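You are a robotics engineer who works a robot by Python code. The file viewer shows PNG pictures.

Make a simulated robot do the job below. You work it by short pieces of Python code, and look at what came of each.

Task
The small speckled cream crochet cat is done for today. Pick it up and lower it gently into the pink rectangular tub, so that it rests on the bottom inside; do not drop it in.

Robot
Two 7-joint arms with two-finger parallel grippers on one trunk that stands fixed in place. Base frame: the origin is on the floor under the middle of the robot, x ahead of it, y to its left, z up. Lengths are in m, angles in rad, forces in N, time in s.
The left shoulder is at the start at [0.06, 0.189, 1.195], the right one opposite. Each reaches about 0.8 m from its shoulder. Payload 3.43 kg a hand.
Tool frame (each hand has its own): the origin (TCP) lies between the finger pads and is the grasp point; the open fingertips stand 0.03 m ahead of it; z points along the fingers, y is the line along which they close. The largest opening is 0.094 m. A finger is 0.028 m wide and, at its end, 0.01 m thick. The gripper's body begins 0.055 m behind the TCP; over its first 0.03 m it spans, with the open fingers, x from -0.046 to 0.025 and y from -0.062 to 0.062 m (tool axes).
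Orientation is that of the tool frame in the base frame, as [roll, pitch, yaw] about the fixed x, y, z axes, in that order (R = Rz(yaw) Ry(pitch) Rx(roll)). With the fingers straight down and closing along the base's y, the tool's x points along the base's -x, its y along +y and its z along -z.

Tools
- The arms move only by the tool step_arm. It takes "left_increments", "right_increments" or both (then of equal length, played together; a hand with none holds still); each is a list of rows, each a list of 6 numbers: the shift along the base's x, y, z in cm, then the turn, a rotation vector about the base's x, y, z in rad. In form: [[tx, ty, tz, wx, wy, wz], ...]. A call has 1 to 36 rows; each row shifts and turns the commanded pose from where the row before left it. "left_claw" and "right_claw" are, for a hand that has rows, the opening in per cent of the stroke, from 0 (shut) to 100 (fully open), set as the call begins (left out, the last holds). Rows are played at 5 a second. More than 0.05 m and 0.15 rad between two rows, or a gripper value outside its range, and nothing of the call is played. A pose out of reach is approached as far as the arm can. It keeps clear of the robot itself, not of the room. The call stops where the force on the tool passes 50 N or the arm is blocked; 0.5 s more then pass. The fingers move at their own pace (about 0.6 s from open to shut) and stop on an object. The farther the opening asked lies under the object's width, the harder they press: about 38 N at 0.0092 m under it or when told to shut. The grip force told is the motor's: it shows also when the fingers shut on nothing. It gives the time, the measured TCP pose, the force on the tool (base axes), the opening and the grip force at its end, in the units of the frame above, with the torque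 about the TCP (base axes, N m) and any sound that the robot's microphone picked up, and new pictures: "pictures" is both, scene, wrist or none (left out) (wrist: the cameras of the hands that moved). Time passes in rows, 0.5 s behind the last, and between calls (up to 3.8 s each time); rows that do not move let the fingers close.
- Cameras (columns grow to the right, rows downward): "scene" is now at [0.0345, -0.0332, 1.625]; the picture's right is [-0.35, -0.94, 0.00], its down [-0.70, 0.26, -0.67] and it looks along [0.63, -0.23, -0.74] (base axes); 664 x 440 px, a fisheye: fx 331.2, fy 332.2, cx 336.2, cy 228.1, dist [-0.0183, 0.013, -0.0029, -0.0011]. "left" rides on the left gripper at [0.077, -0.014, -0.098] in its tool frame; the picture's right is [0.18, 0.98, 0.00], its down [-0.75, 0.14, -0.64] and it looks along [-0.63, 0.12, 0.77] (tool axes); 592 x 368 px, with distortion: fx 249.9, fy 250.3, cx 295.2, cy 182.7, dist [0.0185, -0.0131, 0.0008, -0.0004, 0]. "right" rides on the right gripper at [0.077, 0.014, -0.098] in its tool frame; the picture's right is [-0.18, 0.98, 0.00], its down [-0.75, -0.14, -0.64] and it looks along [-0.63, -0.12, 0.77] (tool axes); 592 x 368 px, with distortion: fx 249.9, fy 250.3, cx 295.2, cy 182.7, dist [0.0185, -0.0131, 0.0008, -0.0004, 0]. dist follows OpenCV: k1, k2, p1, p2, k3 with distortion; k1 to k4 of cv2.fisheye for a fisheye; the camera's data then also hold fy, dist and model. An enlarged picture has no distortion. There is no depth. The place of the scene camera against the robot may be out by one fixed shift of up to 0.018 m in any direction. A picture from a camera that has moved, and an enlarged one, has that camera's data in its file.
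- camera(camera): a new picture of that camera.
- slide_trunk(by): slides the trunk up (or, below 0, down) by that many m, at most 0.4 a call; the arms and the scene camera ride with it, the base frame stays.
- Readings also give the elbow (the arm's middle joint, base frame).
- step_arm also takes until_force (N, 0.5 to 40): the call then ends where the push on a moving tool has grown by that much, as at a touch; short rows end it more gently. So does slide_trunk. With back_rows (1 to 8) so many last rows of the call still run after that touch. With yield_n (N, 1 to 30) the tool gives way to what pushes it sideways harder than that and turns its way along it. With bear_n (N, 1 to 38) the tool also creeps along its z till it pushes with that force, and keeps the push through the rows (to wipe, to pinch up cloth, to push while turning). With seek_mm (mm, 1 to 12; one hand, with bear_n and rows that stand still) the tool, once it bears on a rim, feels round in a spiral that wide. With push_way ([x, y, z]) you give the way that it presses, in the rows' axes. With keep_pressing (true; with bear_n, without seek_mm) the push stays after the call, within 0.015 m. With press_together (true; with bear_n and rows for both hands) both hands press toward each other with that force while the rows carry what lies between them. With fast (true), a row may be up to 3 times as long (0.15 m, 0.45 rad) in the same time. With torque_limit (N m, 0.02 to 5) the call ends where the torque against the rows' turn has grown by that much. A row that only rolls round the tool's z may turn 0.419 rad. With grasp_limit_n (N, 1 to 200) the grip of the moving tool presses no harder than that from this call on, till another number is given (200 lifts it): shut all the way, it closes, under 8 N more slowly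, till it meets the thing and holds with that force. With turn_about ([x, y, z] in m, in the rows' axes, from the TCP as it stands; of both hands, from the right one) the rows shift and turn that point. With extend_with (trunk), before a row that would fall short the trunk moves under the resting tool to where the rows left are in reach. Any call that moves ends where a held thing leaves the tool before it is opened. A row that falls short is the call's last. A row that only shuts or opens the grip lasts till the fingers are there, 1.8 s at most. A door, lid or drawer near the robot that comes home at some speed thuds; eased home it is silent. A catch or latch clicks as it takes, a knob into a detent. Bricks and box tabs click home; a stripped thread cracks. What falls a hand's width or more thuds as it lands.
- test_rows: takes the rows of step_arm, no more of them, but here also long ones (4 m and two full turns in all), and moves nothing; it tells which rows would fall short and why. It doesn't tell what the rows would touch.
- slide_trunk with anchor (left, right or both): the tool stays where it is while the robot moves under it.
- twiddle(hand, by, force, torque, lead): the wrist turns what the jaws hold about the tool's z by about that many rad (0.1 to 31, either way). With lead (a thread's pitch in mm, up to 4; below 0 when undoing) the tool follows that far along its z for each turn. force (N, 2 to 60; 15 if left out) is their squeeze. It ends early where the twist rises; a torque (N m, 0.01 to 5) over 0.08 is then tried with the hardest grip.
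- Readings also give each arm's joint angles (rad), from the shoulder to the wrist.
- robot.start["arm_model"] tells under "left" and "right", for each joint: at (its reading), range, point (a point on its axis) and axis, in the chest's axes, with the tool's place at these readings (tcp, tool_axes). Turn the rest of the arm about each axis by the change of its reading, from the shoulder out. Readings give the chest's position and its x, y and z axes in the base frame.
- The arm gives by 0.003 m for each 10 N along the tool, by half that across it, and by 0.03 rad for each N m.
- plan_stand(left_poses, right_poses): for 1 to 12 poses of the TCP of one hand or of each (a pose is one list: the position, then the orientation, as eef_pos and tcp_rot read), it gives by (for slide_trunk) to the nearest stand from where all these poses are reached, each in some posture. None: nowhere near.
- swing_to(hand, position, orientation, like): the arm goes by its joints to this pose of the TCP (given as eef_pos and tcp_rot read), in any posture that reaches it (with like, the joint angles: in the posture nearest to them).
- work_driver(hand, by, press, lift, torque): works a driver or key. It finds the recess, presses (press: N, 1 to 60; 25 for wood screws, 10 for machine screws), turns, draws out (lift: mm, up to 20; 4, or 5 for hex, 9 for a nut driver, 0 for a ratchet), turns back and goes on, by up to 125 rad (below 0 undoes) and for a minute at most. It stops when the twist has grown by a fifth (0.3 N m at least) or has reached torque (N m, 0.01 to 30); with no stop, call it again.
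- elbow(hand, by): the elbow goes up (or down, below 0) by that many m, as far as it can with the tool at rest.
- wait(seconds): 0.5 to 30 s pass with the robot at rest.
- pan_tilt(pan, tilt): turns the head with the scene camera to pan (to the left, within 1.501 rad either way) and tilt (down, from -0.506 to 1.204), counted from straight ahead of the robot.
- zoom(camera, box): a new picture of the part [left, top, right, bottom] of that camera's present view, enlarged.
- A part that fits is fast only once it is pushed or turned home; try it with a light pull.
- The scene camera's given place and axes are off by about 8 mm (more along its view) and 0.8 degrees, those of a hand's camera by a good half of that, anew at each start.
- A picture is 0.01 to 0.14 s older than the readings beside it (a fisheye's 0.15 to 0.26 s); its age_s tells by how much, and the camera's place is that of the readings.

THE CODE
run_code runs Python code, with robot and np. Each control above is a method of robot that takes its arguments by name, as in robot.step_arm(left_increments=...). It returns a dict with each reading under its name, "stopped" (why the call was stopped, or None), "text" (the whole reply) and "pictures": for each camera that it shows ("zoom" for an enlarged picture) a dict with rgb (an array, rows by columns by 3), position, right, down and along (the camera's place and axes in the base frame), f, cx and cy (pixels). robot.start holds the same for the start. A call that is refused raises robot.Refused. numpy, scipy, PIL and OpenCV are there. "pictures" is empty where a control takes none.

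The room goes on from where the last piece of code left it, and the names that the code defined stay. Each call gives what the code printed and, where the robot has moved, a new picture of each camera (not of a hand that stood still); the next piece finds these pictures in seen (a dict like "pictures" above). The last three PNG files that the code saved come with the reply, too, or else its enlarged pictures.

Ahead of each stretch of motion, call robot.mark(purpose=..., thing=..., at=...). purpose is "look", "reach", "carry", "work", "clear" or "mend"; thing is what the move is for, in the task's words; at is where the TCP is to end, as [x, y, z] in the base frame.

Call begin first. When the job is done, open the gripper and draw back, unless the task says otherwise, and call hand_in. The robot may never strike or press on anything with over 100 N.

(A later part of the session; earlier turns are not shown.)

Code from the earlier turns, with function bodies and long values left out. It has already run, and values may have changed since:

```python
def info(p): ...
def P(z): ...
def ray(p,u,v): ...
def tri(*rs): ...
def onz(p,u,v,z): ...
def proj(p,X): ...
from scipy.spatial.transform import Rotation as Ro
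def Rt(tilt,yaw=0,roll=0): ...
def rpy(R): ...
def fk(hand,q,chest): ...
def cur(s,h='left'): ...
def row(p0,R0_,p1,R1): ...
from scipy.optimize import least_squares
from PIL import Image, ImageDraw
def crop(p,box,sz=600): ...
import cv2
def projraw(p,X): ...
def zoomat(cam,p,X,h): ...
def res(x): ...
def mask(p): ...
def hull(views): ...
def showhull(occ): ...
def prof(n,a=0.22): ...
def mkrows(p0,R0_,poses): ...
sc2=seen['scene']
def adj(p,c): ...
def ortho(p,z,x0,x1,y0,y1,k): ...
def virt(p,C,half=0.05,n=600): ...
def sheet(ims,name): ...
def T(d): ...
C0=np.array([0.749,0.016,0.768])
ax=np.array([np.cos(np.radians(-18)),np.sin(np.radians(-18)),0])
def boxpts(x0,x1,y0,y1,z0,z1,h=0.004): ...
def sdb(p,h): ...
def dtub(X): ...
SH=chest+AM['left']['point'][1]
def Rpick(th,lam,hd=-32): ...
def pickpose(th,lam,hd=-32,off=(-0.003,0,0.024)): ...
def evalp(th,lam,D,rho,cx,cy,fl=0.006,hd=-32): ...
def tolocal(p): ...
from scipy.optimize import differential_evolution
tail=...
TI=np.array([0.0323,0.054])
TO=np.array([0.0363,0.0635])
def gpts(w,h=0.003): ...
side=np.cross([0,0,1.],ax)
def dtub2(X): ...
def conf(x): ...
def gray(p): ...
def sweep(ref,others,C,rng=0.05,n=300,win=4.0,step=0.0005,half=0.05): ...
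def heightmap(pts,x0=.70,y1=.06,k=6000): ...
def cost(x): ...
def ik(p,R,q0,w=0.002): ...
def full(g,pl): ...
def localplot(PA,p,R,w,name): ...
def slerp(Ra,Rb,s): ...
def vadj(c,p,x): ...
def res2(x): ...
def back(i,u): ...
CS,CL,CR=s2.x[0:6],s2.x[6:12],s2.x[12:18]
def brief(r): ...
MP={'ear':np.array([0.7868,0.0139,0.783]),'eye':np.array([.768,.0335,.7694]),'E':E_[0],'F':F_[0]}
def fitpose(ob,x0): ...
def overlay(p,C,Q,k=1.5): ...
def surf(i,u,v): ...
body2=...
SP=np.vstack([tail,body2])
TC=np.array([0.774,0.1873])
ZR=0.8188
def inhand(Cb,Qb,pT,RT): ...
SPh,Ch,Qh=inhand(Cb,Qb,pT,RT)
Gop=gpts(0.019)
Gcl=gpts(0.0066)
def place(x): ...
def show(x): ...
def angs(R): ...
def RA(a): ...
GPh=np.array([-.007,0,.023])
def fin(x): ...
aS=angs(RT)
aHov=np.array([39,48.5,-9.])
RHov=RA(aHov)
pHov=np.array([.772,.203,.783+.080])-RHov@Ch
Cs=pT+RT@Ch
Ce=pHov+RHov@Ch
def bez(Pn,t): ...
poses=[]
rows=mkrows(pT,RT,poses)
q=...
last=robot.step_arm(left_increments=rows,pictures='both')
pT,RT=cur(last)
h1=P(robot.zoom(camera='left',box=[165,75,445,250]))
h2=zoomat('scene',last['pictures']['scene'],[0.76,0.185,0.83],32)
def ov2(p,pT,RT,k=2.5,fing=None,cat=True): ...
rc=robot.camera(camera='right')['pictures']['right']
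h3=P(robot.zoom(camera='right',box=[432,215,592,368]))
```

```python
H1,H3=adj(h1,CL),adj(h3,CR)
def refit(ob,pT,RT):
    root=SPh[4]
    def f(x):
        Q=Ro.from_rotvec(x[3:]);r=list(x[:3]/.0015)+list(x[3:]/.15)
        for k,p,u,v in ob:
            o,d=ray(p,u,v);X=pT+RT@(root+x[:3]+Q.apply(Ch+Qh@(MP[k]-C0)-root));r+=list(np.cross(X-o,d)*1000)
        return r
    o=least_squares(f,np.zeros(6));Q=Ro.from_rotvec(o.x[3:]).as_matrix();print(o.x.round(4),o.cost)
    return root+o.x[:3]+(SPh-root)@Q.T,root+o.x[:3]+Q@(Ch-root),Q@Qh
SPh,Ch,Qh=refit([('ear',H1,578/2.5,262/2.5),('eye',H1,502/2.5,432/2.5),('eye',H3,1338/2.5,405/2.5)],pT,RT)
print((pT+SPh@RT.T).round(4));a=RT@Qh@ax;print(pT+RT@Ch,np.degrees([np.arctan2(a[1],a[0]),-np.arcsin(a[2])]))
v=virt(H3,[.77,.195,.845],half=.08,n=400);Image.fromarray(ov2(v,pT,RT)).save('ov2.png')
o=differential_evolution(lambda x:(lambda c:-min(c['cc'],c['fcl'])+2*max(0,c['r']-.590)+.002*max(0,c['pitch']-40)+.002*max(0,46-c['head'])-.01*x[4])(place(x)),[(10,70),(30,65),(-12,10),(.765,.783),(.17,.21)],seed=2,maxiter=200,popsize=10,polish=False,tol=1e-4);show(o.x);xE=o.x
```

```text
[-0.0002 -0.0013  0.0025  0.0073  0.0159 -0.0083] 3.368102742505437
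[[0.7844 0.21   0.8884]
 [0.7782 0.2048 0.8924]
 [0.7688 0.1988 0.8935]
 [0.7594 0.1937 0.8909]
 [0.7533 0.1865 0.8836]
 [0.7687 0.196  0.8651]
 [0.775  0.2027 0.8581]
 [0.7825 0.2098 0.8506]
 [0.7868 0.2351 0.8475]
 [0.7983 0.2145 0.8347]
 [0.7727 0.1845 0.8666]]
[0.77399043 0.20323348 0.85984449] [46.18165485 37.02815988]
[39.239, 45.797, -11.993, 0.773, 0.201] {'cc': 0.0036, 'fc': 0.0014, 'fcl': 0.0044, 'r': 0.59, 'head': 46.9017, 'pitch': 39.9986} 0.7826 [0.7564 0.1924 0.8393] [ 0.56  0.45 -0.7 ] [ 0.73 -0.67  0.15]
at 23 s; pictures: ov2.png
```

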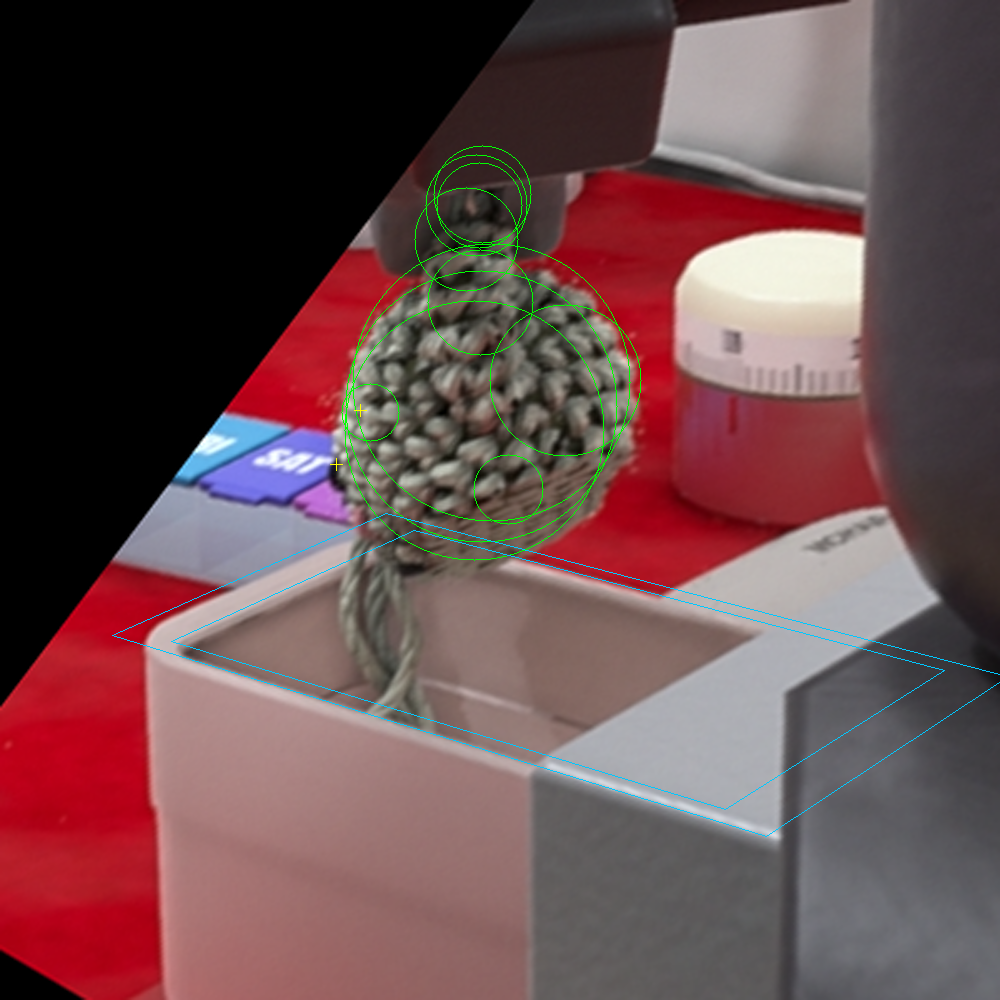

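```python
cE=place(xE);pE,RE=cE['p'],cE['R']
pM=np.array([0.7528,0.1912,0.868]);RM=slerp(RT,RE,0.8)
poses=[(bez([pT,pT+[-.005,-.001,-.004],pM+[-.002,0,.025],pM],t),slerp(RT,RM,t)) for t in prof(12)]
rows=mkrows(pT,RT,poses);tr=robot.test_rows(left_increments=rows)['text'];print(tr)
print([(float((dtub(p+SPh@R.T)-SP[:,3]).min().round(4)),float(np.linalg.norm(p-.205*R[:,2]-SH).round(4))) for p,R in poses])
def look():
    global pT,RT,H1,H3,H2
    pT,RT=cur(last);print(angs(RT).round(1),'grip',(pT+RT@GPh).round(4),'finger clr',dtub2(pT+gpts(last['left_gripper_width'])@RT.T).min().round(4))
    H1=adj(P(robot.zoom(camera='left',box=[150,70,460,265])),CL);H3=adj(P(robot.zoom(camera='right',box=[432,215,592,330])),CR)
    H2=adj(zoomat('scene',sc2,[0.76,0.185,0.81],32),CS)
if 'every row' in tr:
    robot.mark(purpose='carry',thing='small speckled cream crochet cat',at=pE.round(4).tolist())
    last=robot.step_arm(left_increments=rows,until_force=4);brief(last);look()
    Image.fromarray(ov2(H1,pT,RT,2)).save('ov.png');Image.fromarray(ov2(virt(H3,[.77,.195,.82],half=.08,n=400),pT,RT,2)).save('ov2.png');Image.fromarray(ov2(H2,pT,RT,1.2)).save('ov3.png')
```

```text
max step 0.67 0.006
every row is in reach
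[(0.0116, 0.5888), (0.011, 0.588), (0.0097, 0.5871), (0.0083, 0.5864), (0.0072, 0.5858), (0.0071, 0.5854), (0.0053, 0.5852), (0.0035, 0.5852), (0.0035, 0.5853), (0.0012, 0.5856), (0.0007, 0.586), (0.0009, 0.5862)]
{'stopped': None, 'clock': 26.3, 'left_eef_pos': [0.7532, 0.1918, 0.8694], 'left_tcp_rot': [2.934, -0.793, 0.97], 'left_ft_force': [0.6, 0.0, 0.5], 'left_torque': [0.01, 0.0, 0.01], 'left_gripper_width': 0.0066, 'left_grasp_force': 12.6, 'left_joint angles': [-0.157, 1.196, 0.271, 0.284, 2.398, -0.925, 1.358], 'left_elbow': [0.3681, 0.1389, 1.0233], "left joints allow a turn about the tool's z of": [4.363, -1.745], 'chest position': [0.0027, -0.0014, 0.9849]}
[ 39.1  46.6 -11.5] grip [0.7634 0.1983 0.8486] finger clr 0.0228
at 26 s; pictures: scene, left, ov.png, ov2.png, ov3.png
```

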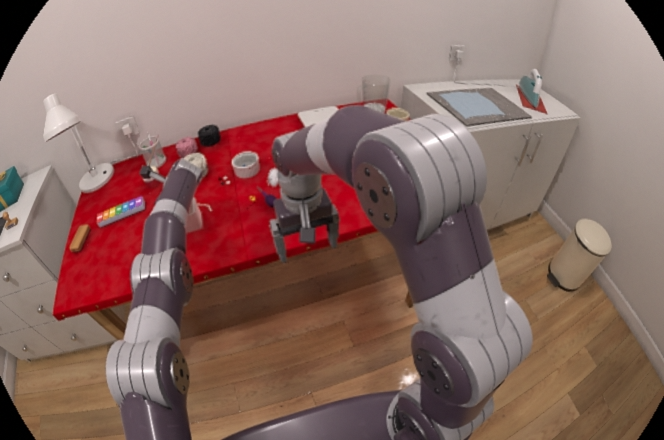

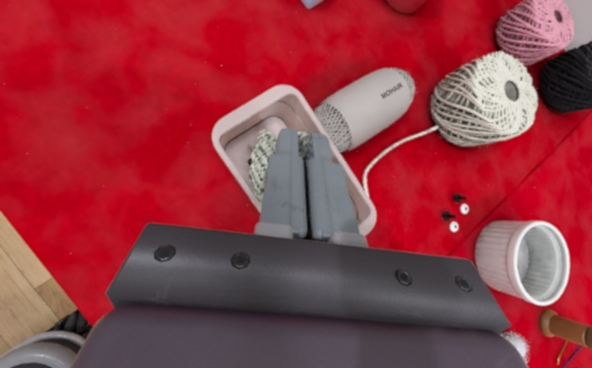

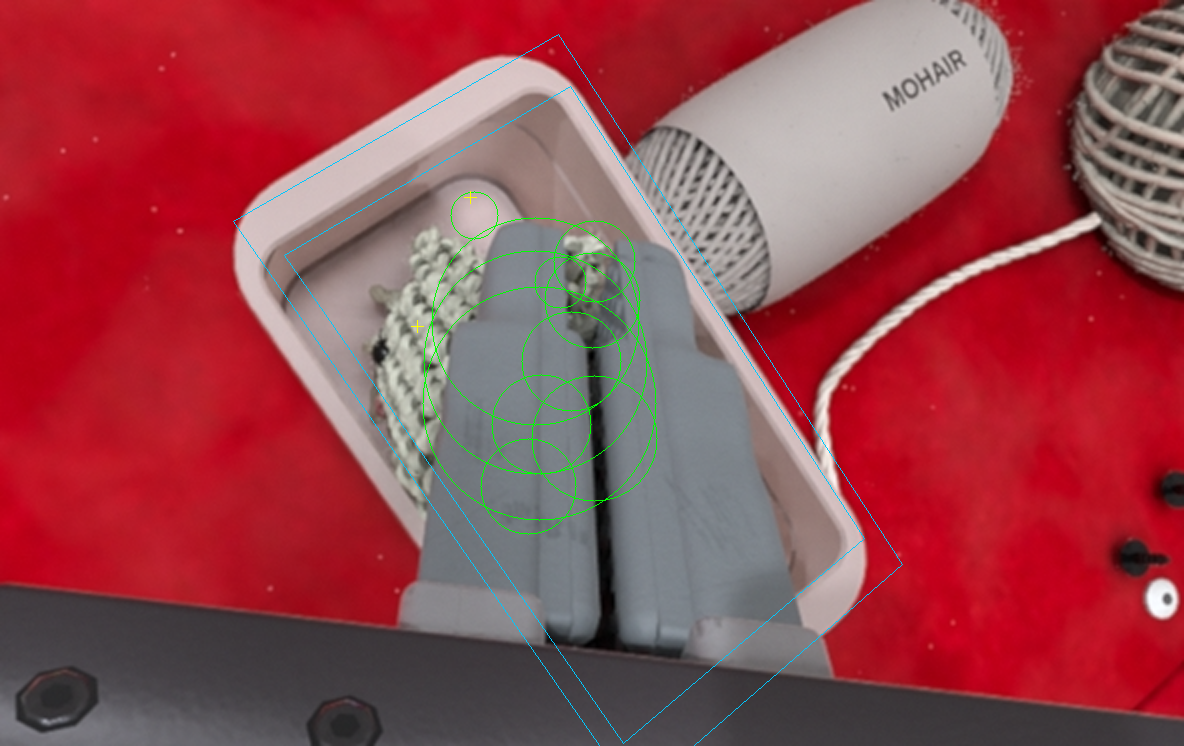

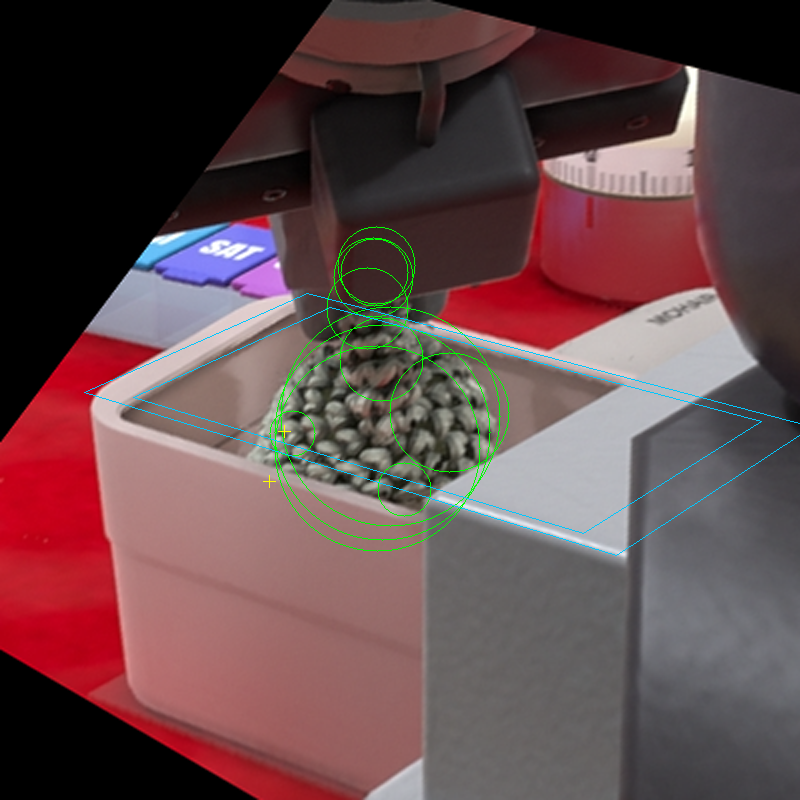

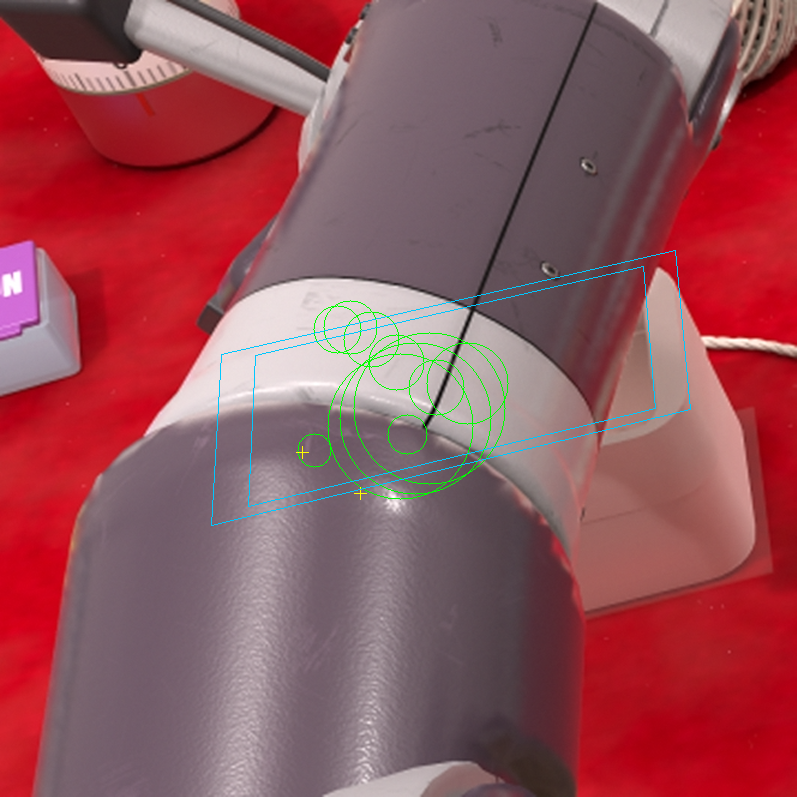

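```python
zt=0.749
print('matNR',onz(H2,772/1.2,571/1.2,zt),'matFR',onz(H2,753/1.2,408/1.2,zt),'was (0.7381,0.1228) (0.813,0.1224)')
v=virt(H3,[.77,.195,.82],half=.08,n=400);print('matNL',onz(v,88/2,694/2,zt),'was',onz(adj(h3,CR),1203/2.5,3/2.5,zt))
W=Image.new('RGB',(1900,1200))
for i,p in enumerate((adj(h1,CL),H1,adj(h2,CS),H2)): W.paste(Image.fromarray(ortho(p,ZR,.72,.84,.08,.27,5000)),(950*(i%2),600*(i//2)))
W.save('tub4.png')
W=Image.new('RGB',(1800,900))
for i,p in enumerate((adj(h3,CR),H3)): W.paste(Image.fromarray(virt(p,[.765,.2,.81],half=.065,n=900)['rgb']),(900*i,0))
W.save('cmp.png')
```

```text
matNR [0.7381 0.1228 0.749 ] matFR [0.8129 0.1229 0.749 ] was (0.7381,0.1228) (0.813,0.1224)
matNL [0.7369 0.2531 0.749 ] was [0.7367 0.2533 0.749 ]
at 26 s; pictures: tub4.png, cmp.png
```

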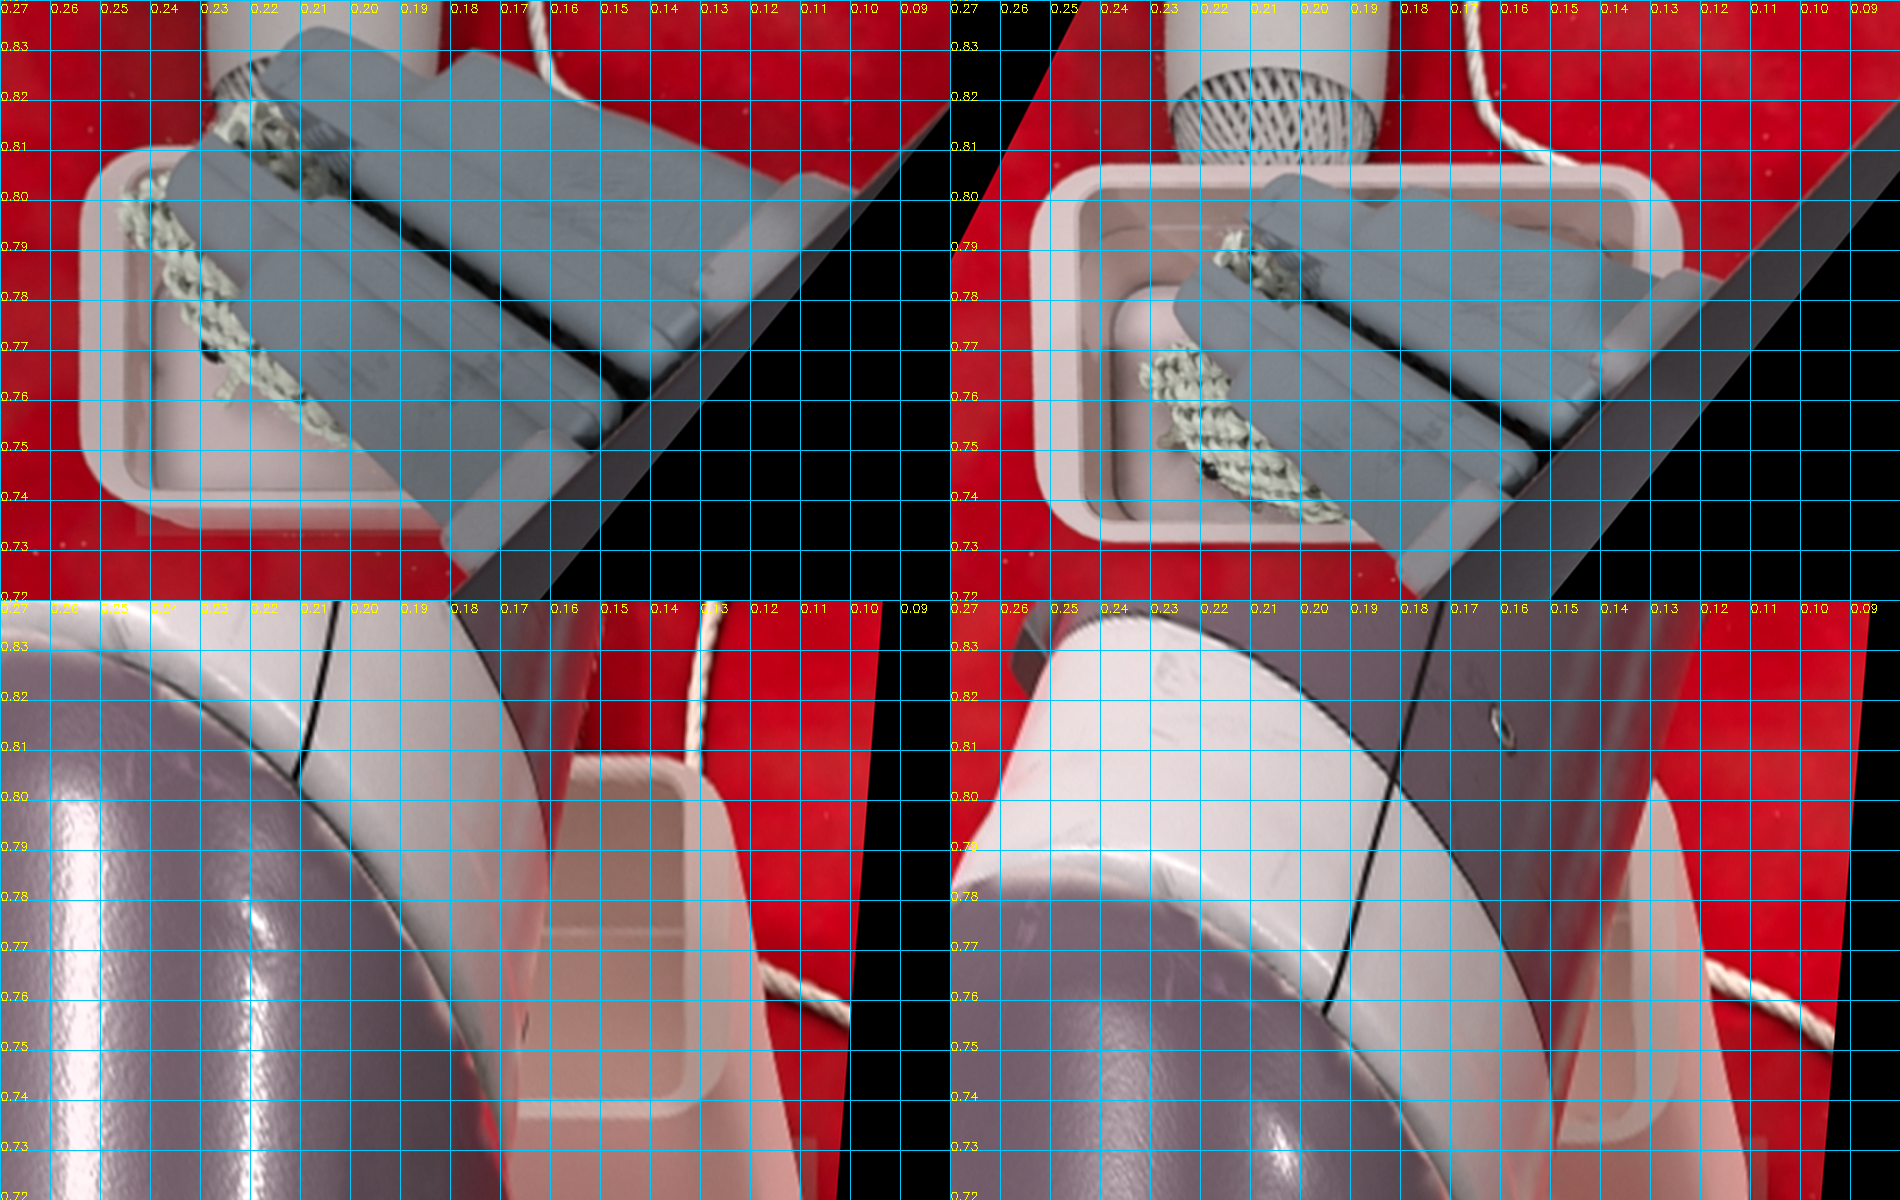

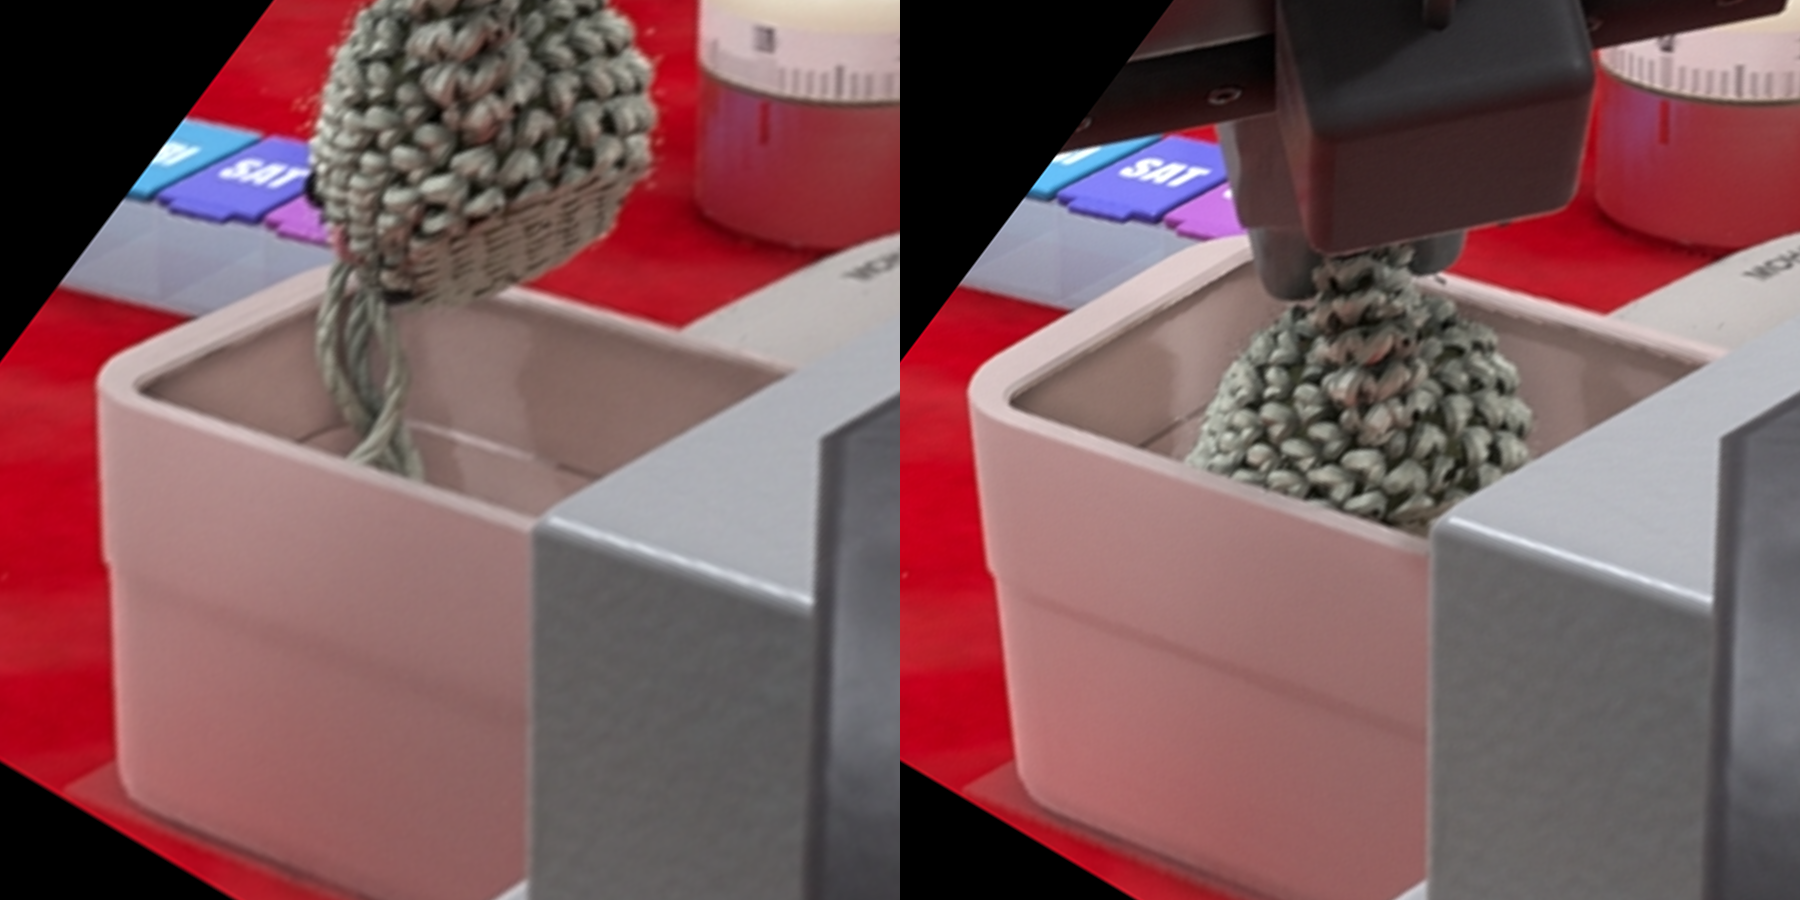

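```python
ang=np.linspace(0,2*np.pi,20,endpoint=False);se=lambda c:np.sign(c)*abs(c)**0.8
und=np.array([[*(np.array([0.751,0.0155,0.753])+ax*0.025*se(np.cos(a))+side*0.017*se(np.sin(a))),0.004] for a in ang])
SP=np.vstack([tail,body2,und]);SPh=Ch+(SP[:,:3]-C0)@Qh.T
SPn,Cn,Qn=refit([('ear',H1,430/2,238/2),('eye',H1,381/2,352/2)],pT,RT)
for nm,(S_,C_,Q_) in dict(free=(SPh,Ch,Qh),now=(SPn,Cn,Qn)).items():
    X=pT+S_@RT.T;a=RT@Q_@ax;i=(X[:,0]-SP[:,3]).argmin();j=(X[:,0]+SP[:,3]).argmax()
    print(nm,(pT+RT@C_).round(4),np.degrees([np.arctan2(a[1],a[0]),-np.arcsin(a[2])]).round(1),'near',i,(X[i]-[SP[i,3],0,0]).round(4),'far',j,(X[j]+[SP[j,3],0,0]).round(4))
    print(np.c_[X,X[:,0]-SP[:,3]][[4,5,6,7,9,15,16,17,18,19,20,21,22]].round(4))
keep=SPh,Ch,Qh
Image.fromarray(ov2(virt(adj(h3,CR),[.77,.195,.845],half=.06,n=400),np.array([0.7563,0.1917,0.9157]),Ro.from_euler('xyz',[2.969,-0.833,0.914]).as_matrix(),2)).save('ov3.png')
SPh,Ch,Qh=SPn,Cn,Qn
Image.fromarray(ov2(H1,pT,RT,2)).save('ov.png');Image.fromarray(ov2(virt(H3,[.77,.195,.82],half=.06,n=400),pT,RT,2)).save('ov2.png')
SPh,Ch,Qh=keep
```

```text
[-0.0001 -0.0005  0.      0.1092 -0.1759  0.0914] 1.3794815751031644
free [0.7703 0.2013 0.813 ] [46.6 39.1] near 4 [0.7422 0.185  0.8376] far 9 [0.8002 0.212  0.7872]
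[[0.7502 0.185  0.8376 0.7422]
 [0.7652 0.1941 0.8186 0.7432]
 [0.7713 0.2006 0.8113 0.7493]
 [0.7786 0.2076 0.8034 0.7571]
 [0.7942 0.212  0.7872 0.7882]
 [0.7608 0.2056 0.7901 0.7568]
 [0.755  0.2004 0.796  0.751 ]
 [0.7504 0.1946 0.8024 0.7464]
 [0.7485 0.19   0.8071 0.7445]
 [0.7487 0.1857 0.811  0.7447]
 [0.7508 0.182  0.8141 0.7468]
 [0.7559 0.1783 0.8166 0.7519]
 [0.7619 0.1757 0.8178 0.7579]]
now [0.7642 0.2005 0.8085] [54.5 48.7] near 18 [0.7375 0.1893 0.8079] far 7 [0.7916 0.2064 0.7971]
[[0.7499 0.1853 0.8375 0.7419]
 [0.7604 0.1936 0.8153 0.7384]
 [0.7647 0.1998 0.8066 0.7427]
 [0.7701 0.2064 0.7971 0.7486]
 [0.7817 0.2101 0.7777 0.7757]
 [0.7498 0.2043 0.7881 0.7458]
 [0.7454 0.1994 0.7954 0.7414]
 [0.7423 0.1938 0.8028 0.7383]
 [0.7415 0.1893 0.8079 0.7375]
 [0.7425 0.1852 0.8119 0.7385]
 [0.7453 0.1815 0.8145 0.7413]
 [0.7507 0.1778 0.8159 0.7467]
 [0.7568 0.1752 0.8159 0.7528]]
at 26 s; pictures: ov3.png, ov.png, ov2.png
```

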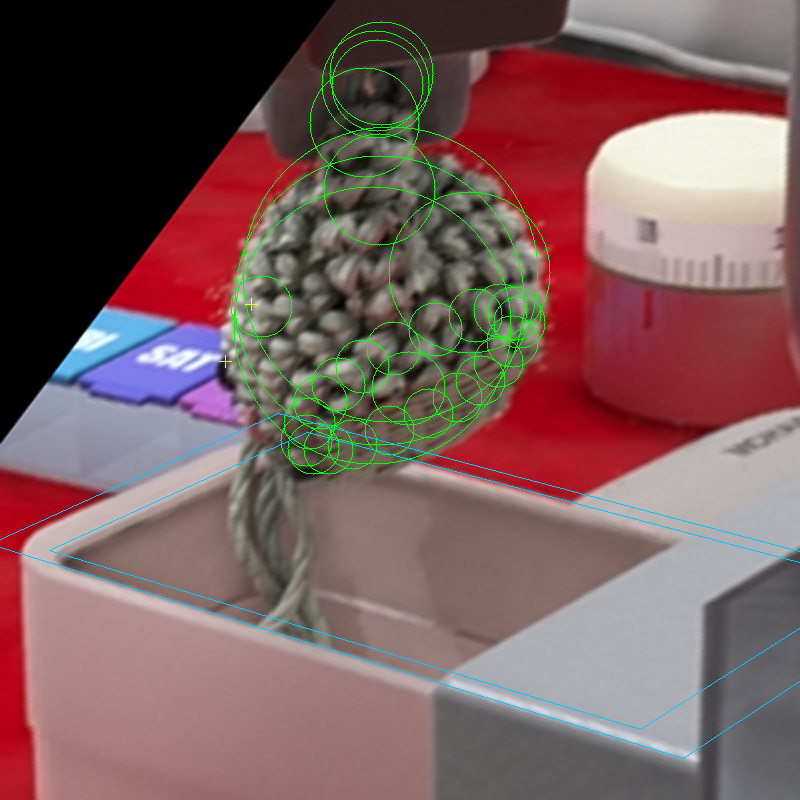

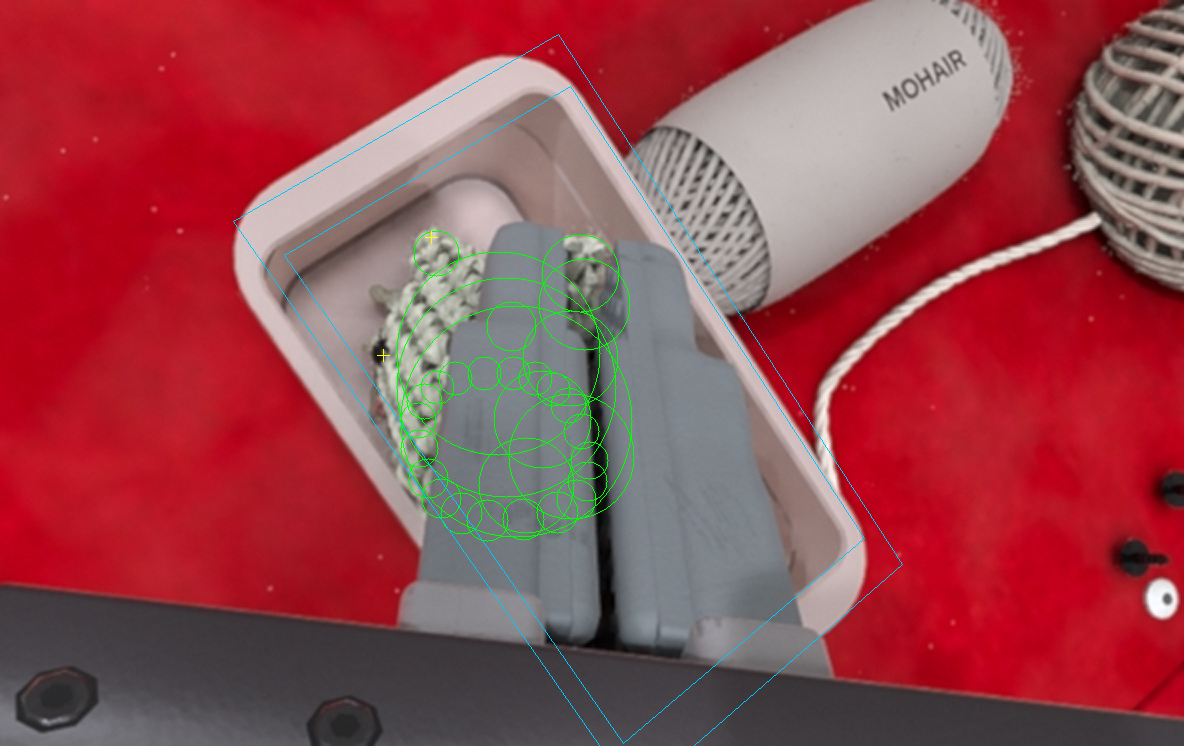

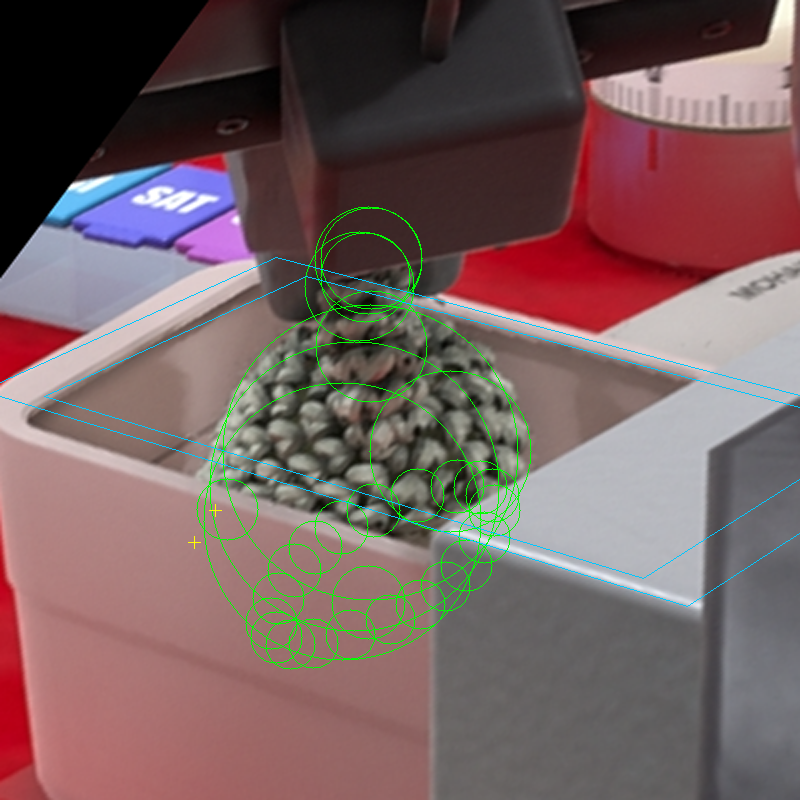

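```python
aA=angs(RT)+[-1,0.3,0];RAa=RA(aA);pA=pT+RT@GPh+[.0075,-.001,.003]-RAa@GPh
rows=mkrows(pT,RT,[(pT+(pA-pT)*t,slerp(RT,RAa,t)) for t in prof(5)]);tr=robot.test_rows(left_increments=rows)['text'];print(tr,np.linalg.norm(pA-.205*RAa[:,2]-SH))
def pics():
    Image.fromarray(ov2(H1,pT,RT,2,cat=False)).save('ov.png');Image.fromarray(ov2(virt(H3,[.765,.2,.81],half=.065,n=450),pT,RT,2,cat=False)).save('ov2.png')
    W=Image.new('RGB',(1900,600))
    for i,p in enumerate((H1,H2)): W.paste(Image.fromarray(ortho(p,ZR,.72,.84,.08,.27,5000)),(950*i,0))
    W.save('tub4.png')
if 'every row' in tr:
    robot.mark(purpose='mend',thing='small speckled cream crochet cat',at=pA.round(4).tolist())
    last=robot.step_arm(left_increments=rows,until_force=4);brief(last);look();pics()
```

```text
max step 0.18 0.004
every row is in reach 0.5908378727672746
{'stopped': None, 'clock': 30.4, 'left_eef_pos': [0.7596, 0.1902, 0.8711], 'left_tcp_rot': [2.928, -0.793, 0.955], 'left_ft_force': [-0.1, 0.4, -0.2], 'left_torque': [0.0, 0.0, -0.01], 'left_gripper_width': 0.0066, 'left_grasp_force': 13.3, 'left_joint angles': [-0.154, 1.283, 0.159, 0.267, 2.428, -0.939, 1.306], 'left_elbow': [0.3709, 0.1401, 1.0151], "left joints allow a turn about the tool's z of": [4.363, -1.745], 'chest position': [0.0026, -0.0013, 0.9849]}
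[ 37.8  46.7 -11.8] grip [0.77   0.1964 0.8503] finger clr 0.0285
at 30 s; pictures: scene, left, ov.png, ov2.png, tub4.png
```

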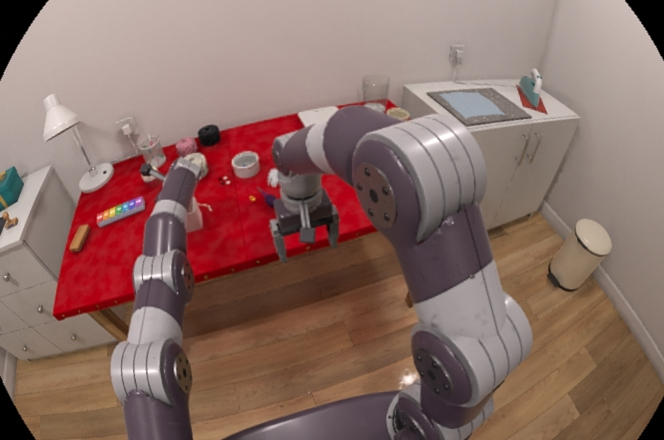

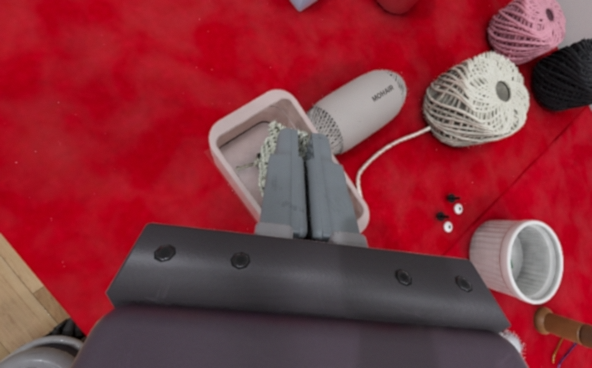

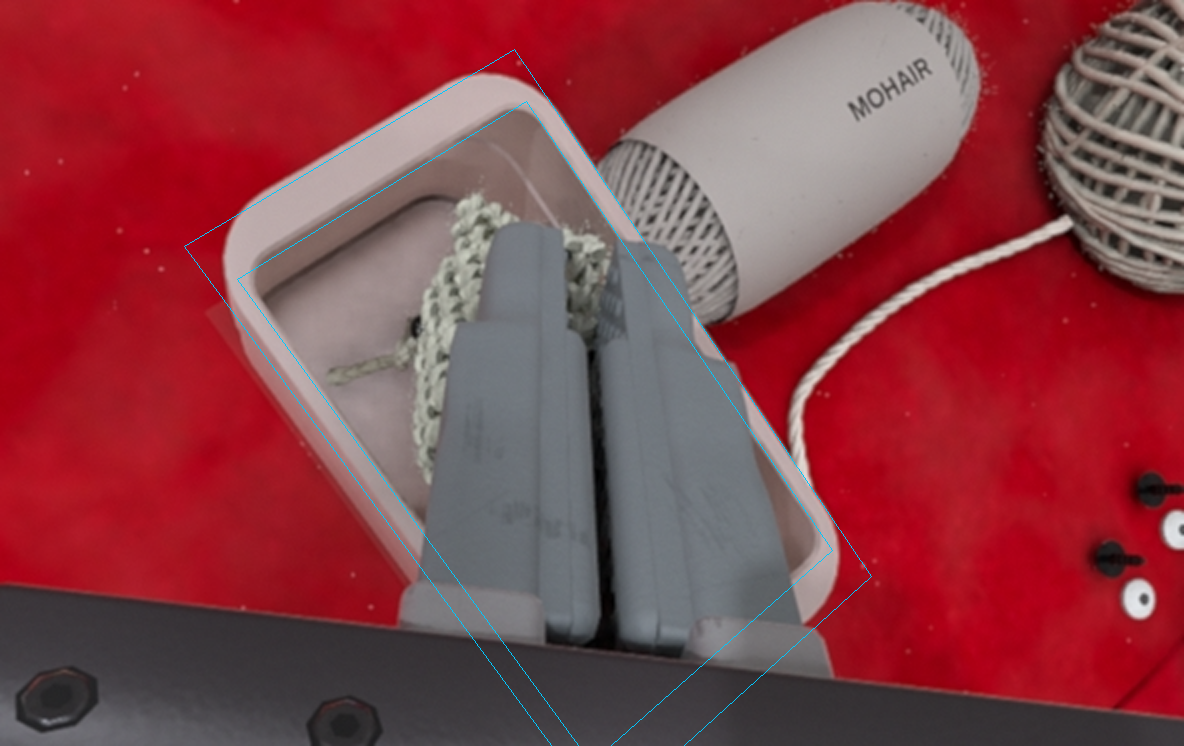

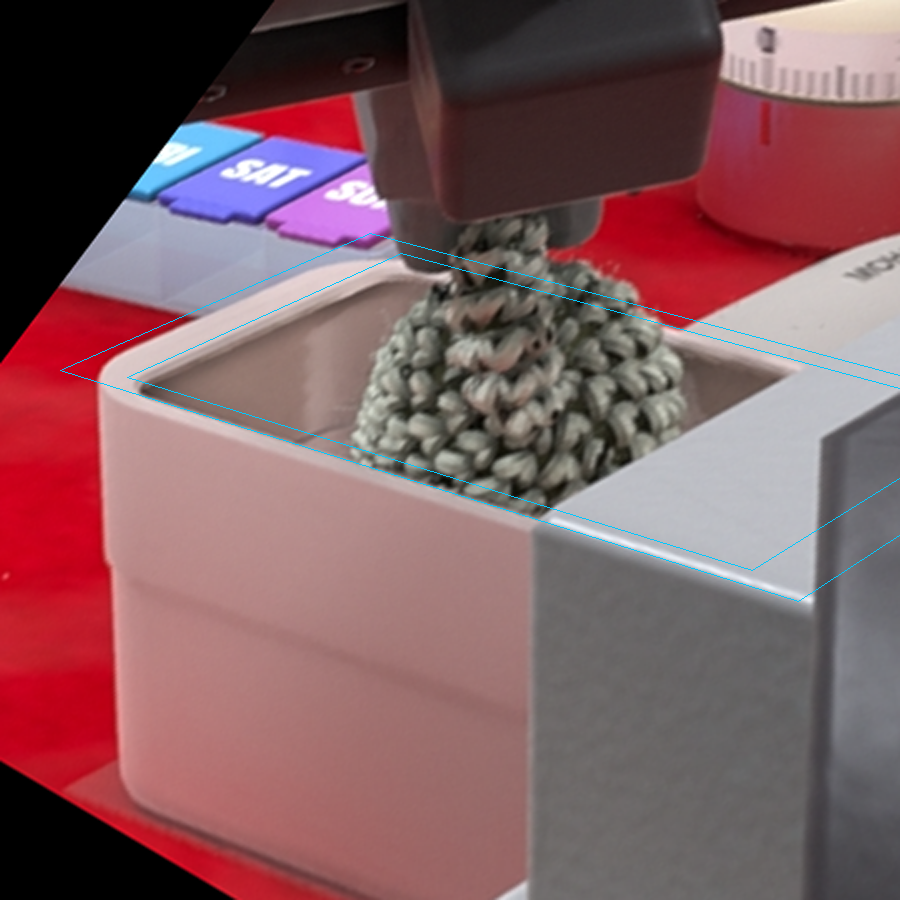

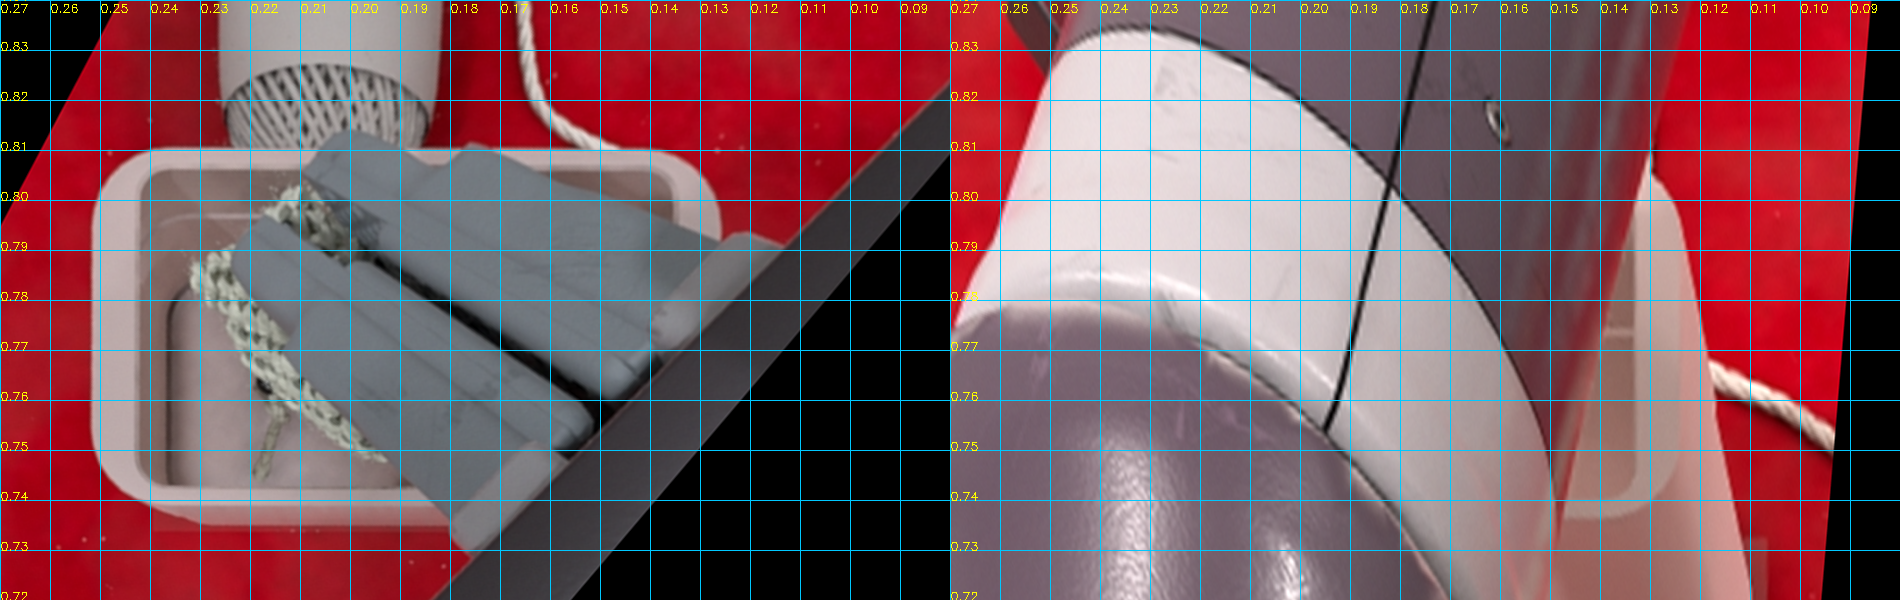

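```python
pB=pT+[-.0003,-.002,-.030];RB=RT.copy()
print('lowest',((pB+SPh@RB.T)[:,2]-SP[:,3]).min(),'finger clr',dtub2(pB+Gcl@RB.T).min())
rows=mkrows(pT,RT,[(pT+(pB-pT)*t,RB) for t in prof(10)]);tr=robot.test_rows(left_increments=rows)['text'];print(tr)
if 'every row' in tr:
    robot.mark(purpose='carry',thing='small speckled cream crochet cat',at=pB.round(4).tolist())
    last=robot.step_arm(left_increments=rows,until_force=3);brief(last);look();pics()
    print([(n,proj(H1,pT+RT@(Ch+Qh@(MP[n]-C0)))*2) for n in ('ear','eye')])
```

```text
lowest 0.7515230607985082 finger clr 0.0062688288306943386
max step 0.36 0.0
every row is in reach
{'stopped': None, 'clock': 32.8, 'left_eef_pos': [0.7605, 0.1891, 0.8418], 'left_tcp_rot': [2.928, -0.793, 0.955], 'left_ft_force': [0.3, -0.5, 0.0], 'left_torque': [0.02, -0.01, -0.01], 'left_gripper_width': 0.0066, 'left_grasp_force': 12.7, 'left_joint angles': [-0.157, 1.323, 0.141, 0.319, 2.386, -0.885, 1.375], 'left_elbow': [0.3723, 0.1411, 1.0074], "left joints allow a turn about the tool's z of": [4.363, -1.745], 'chest position': [0.0033, -0.0006, 0.988]}
[ 37.8  46.7 -11.8] grip [0.7709 0.1953 0.821 ] finger clr 0.0073
[('ear', array([465.2, 199.8])), ('eye', array([411.6, 328.2]))]
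at 33 s; pictures: scene, left, ov.png, ov2.png, tub4.png
```

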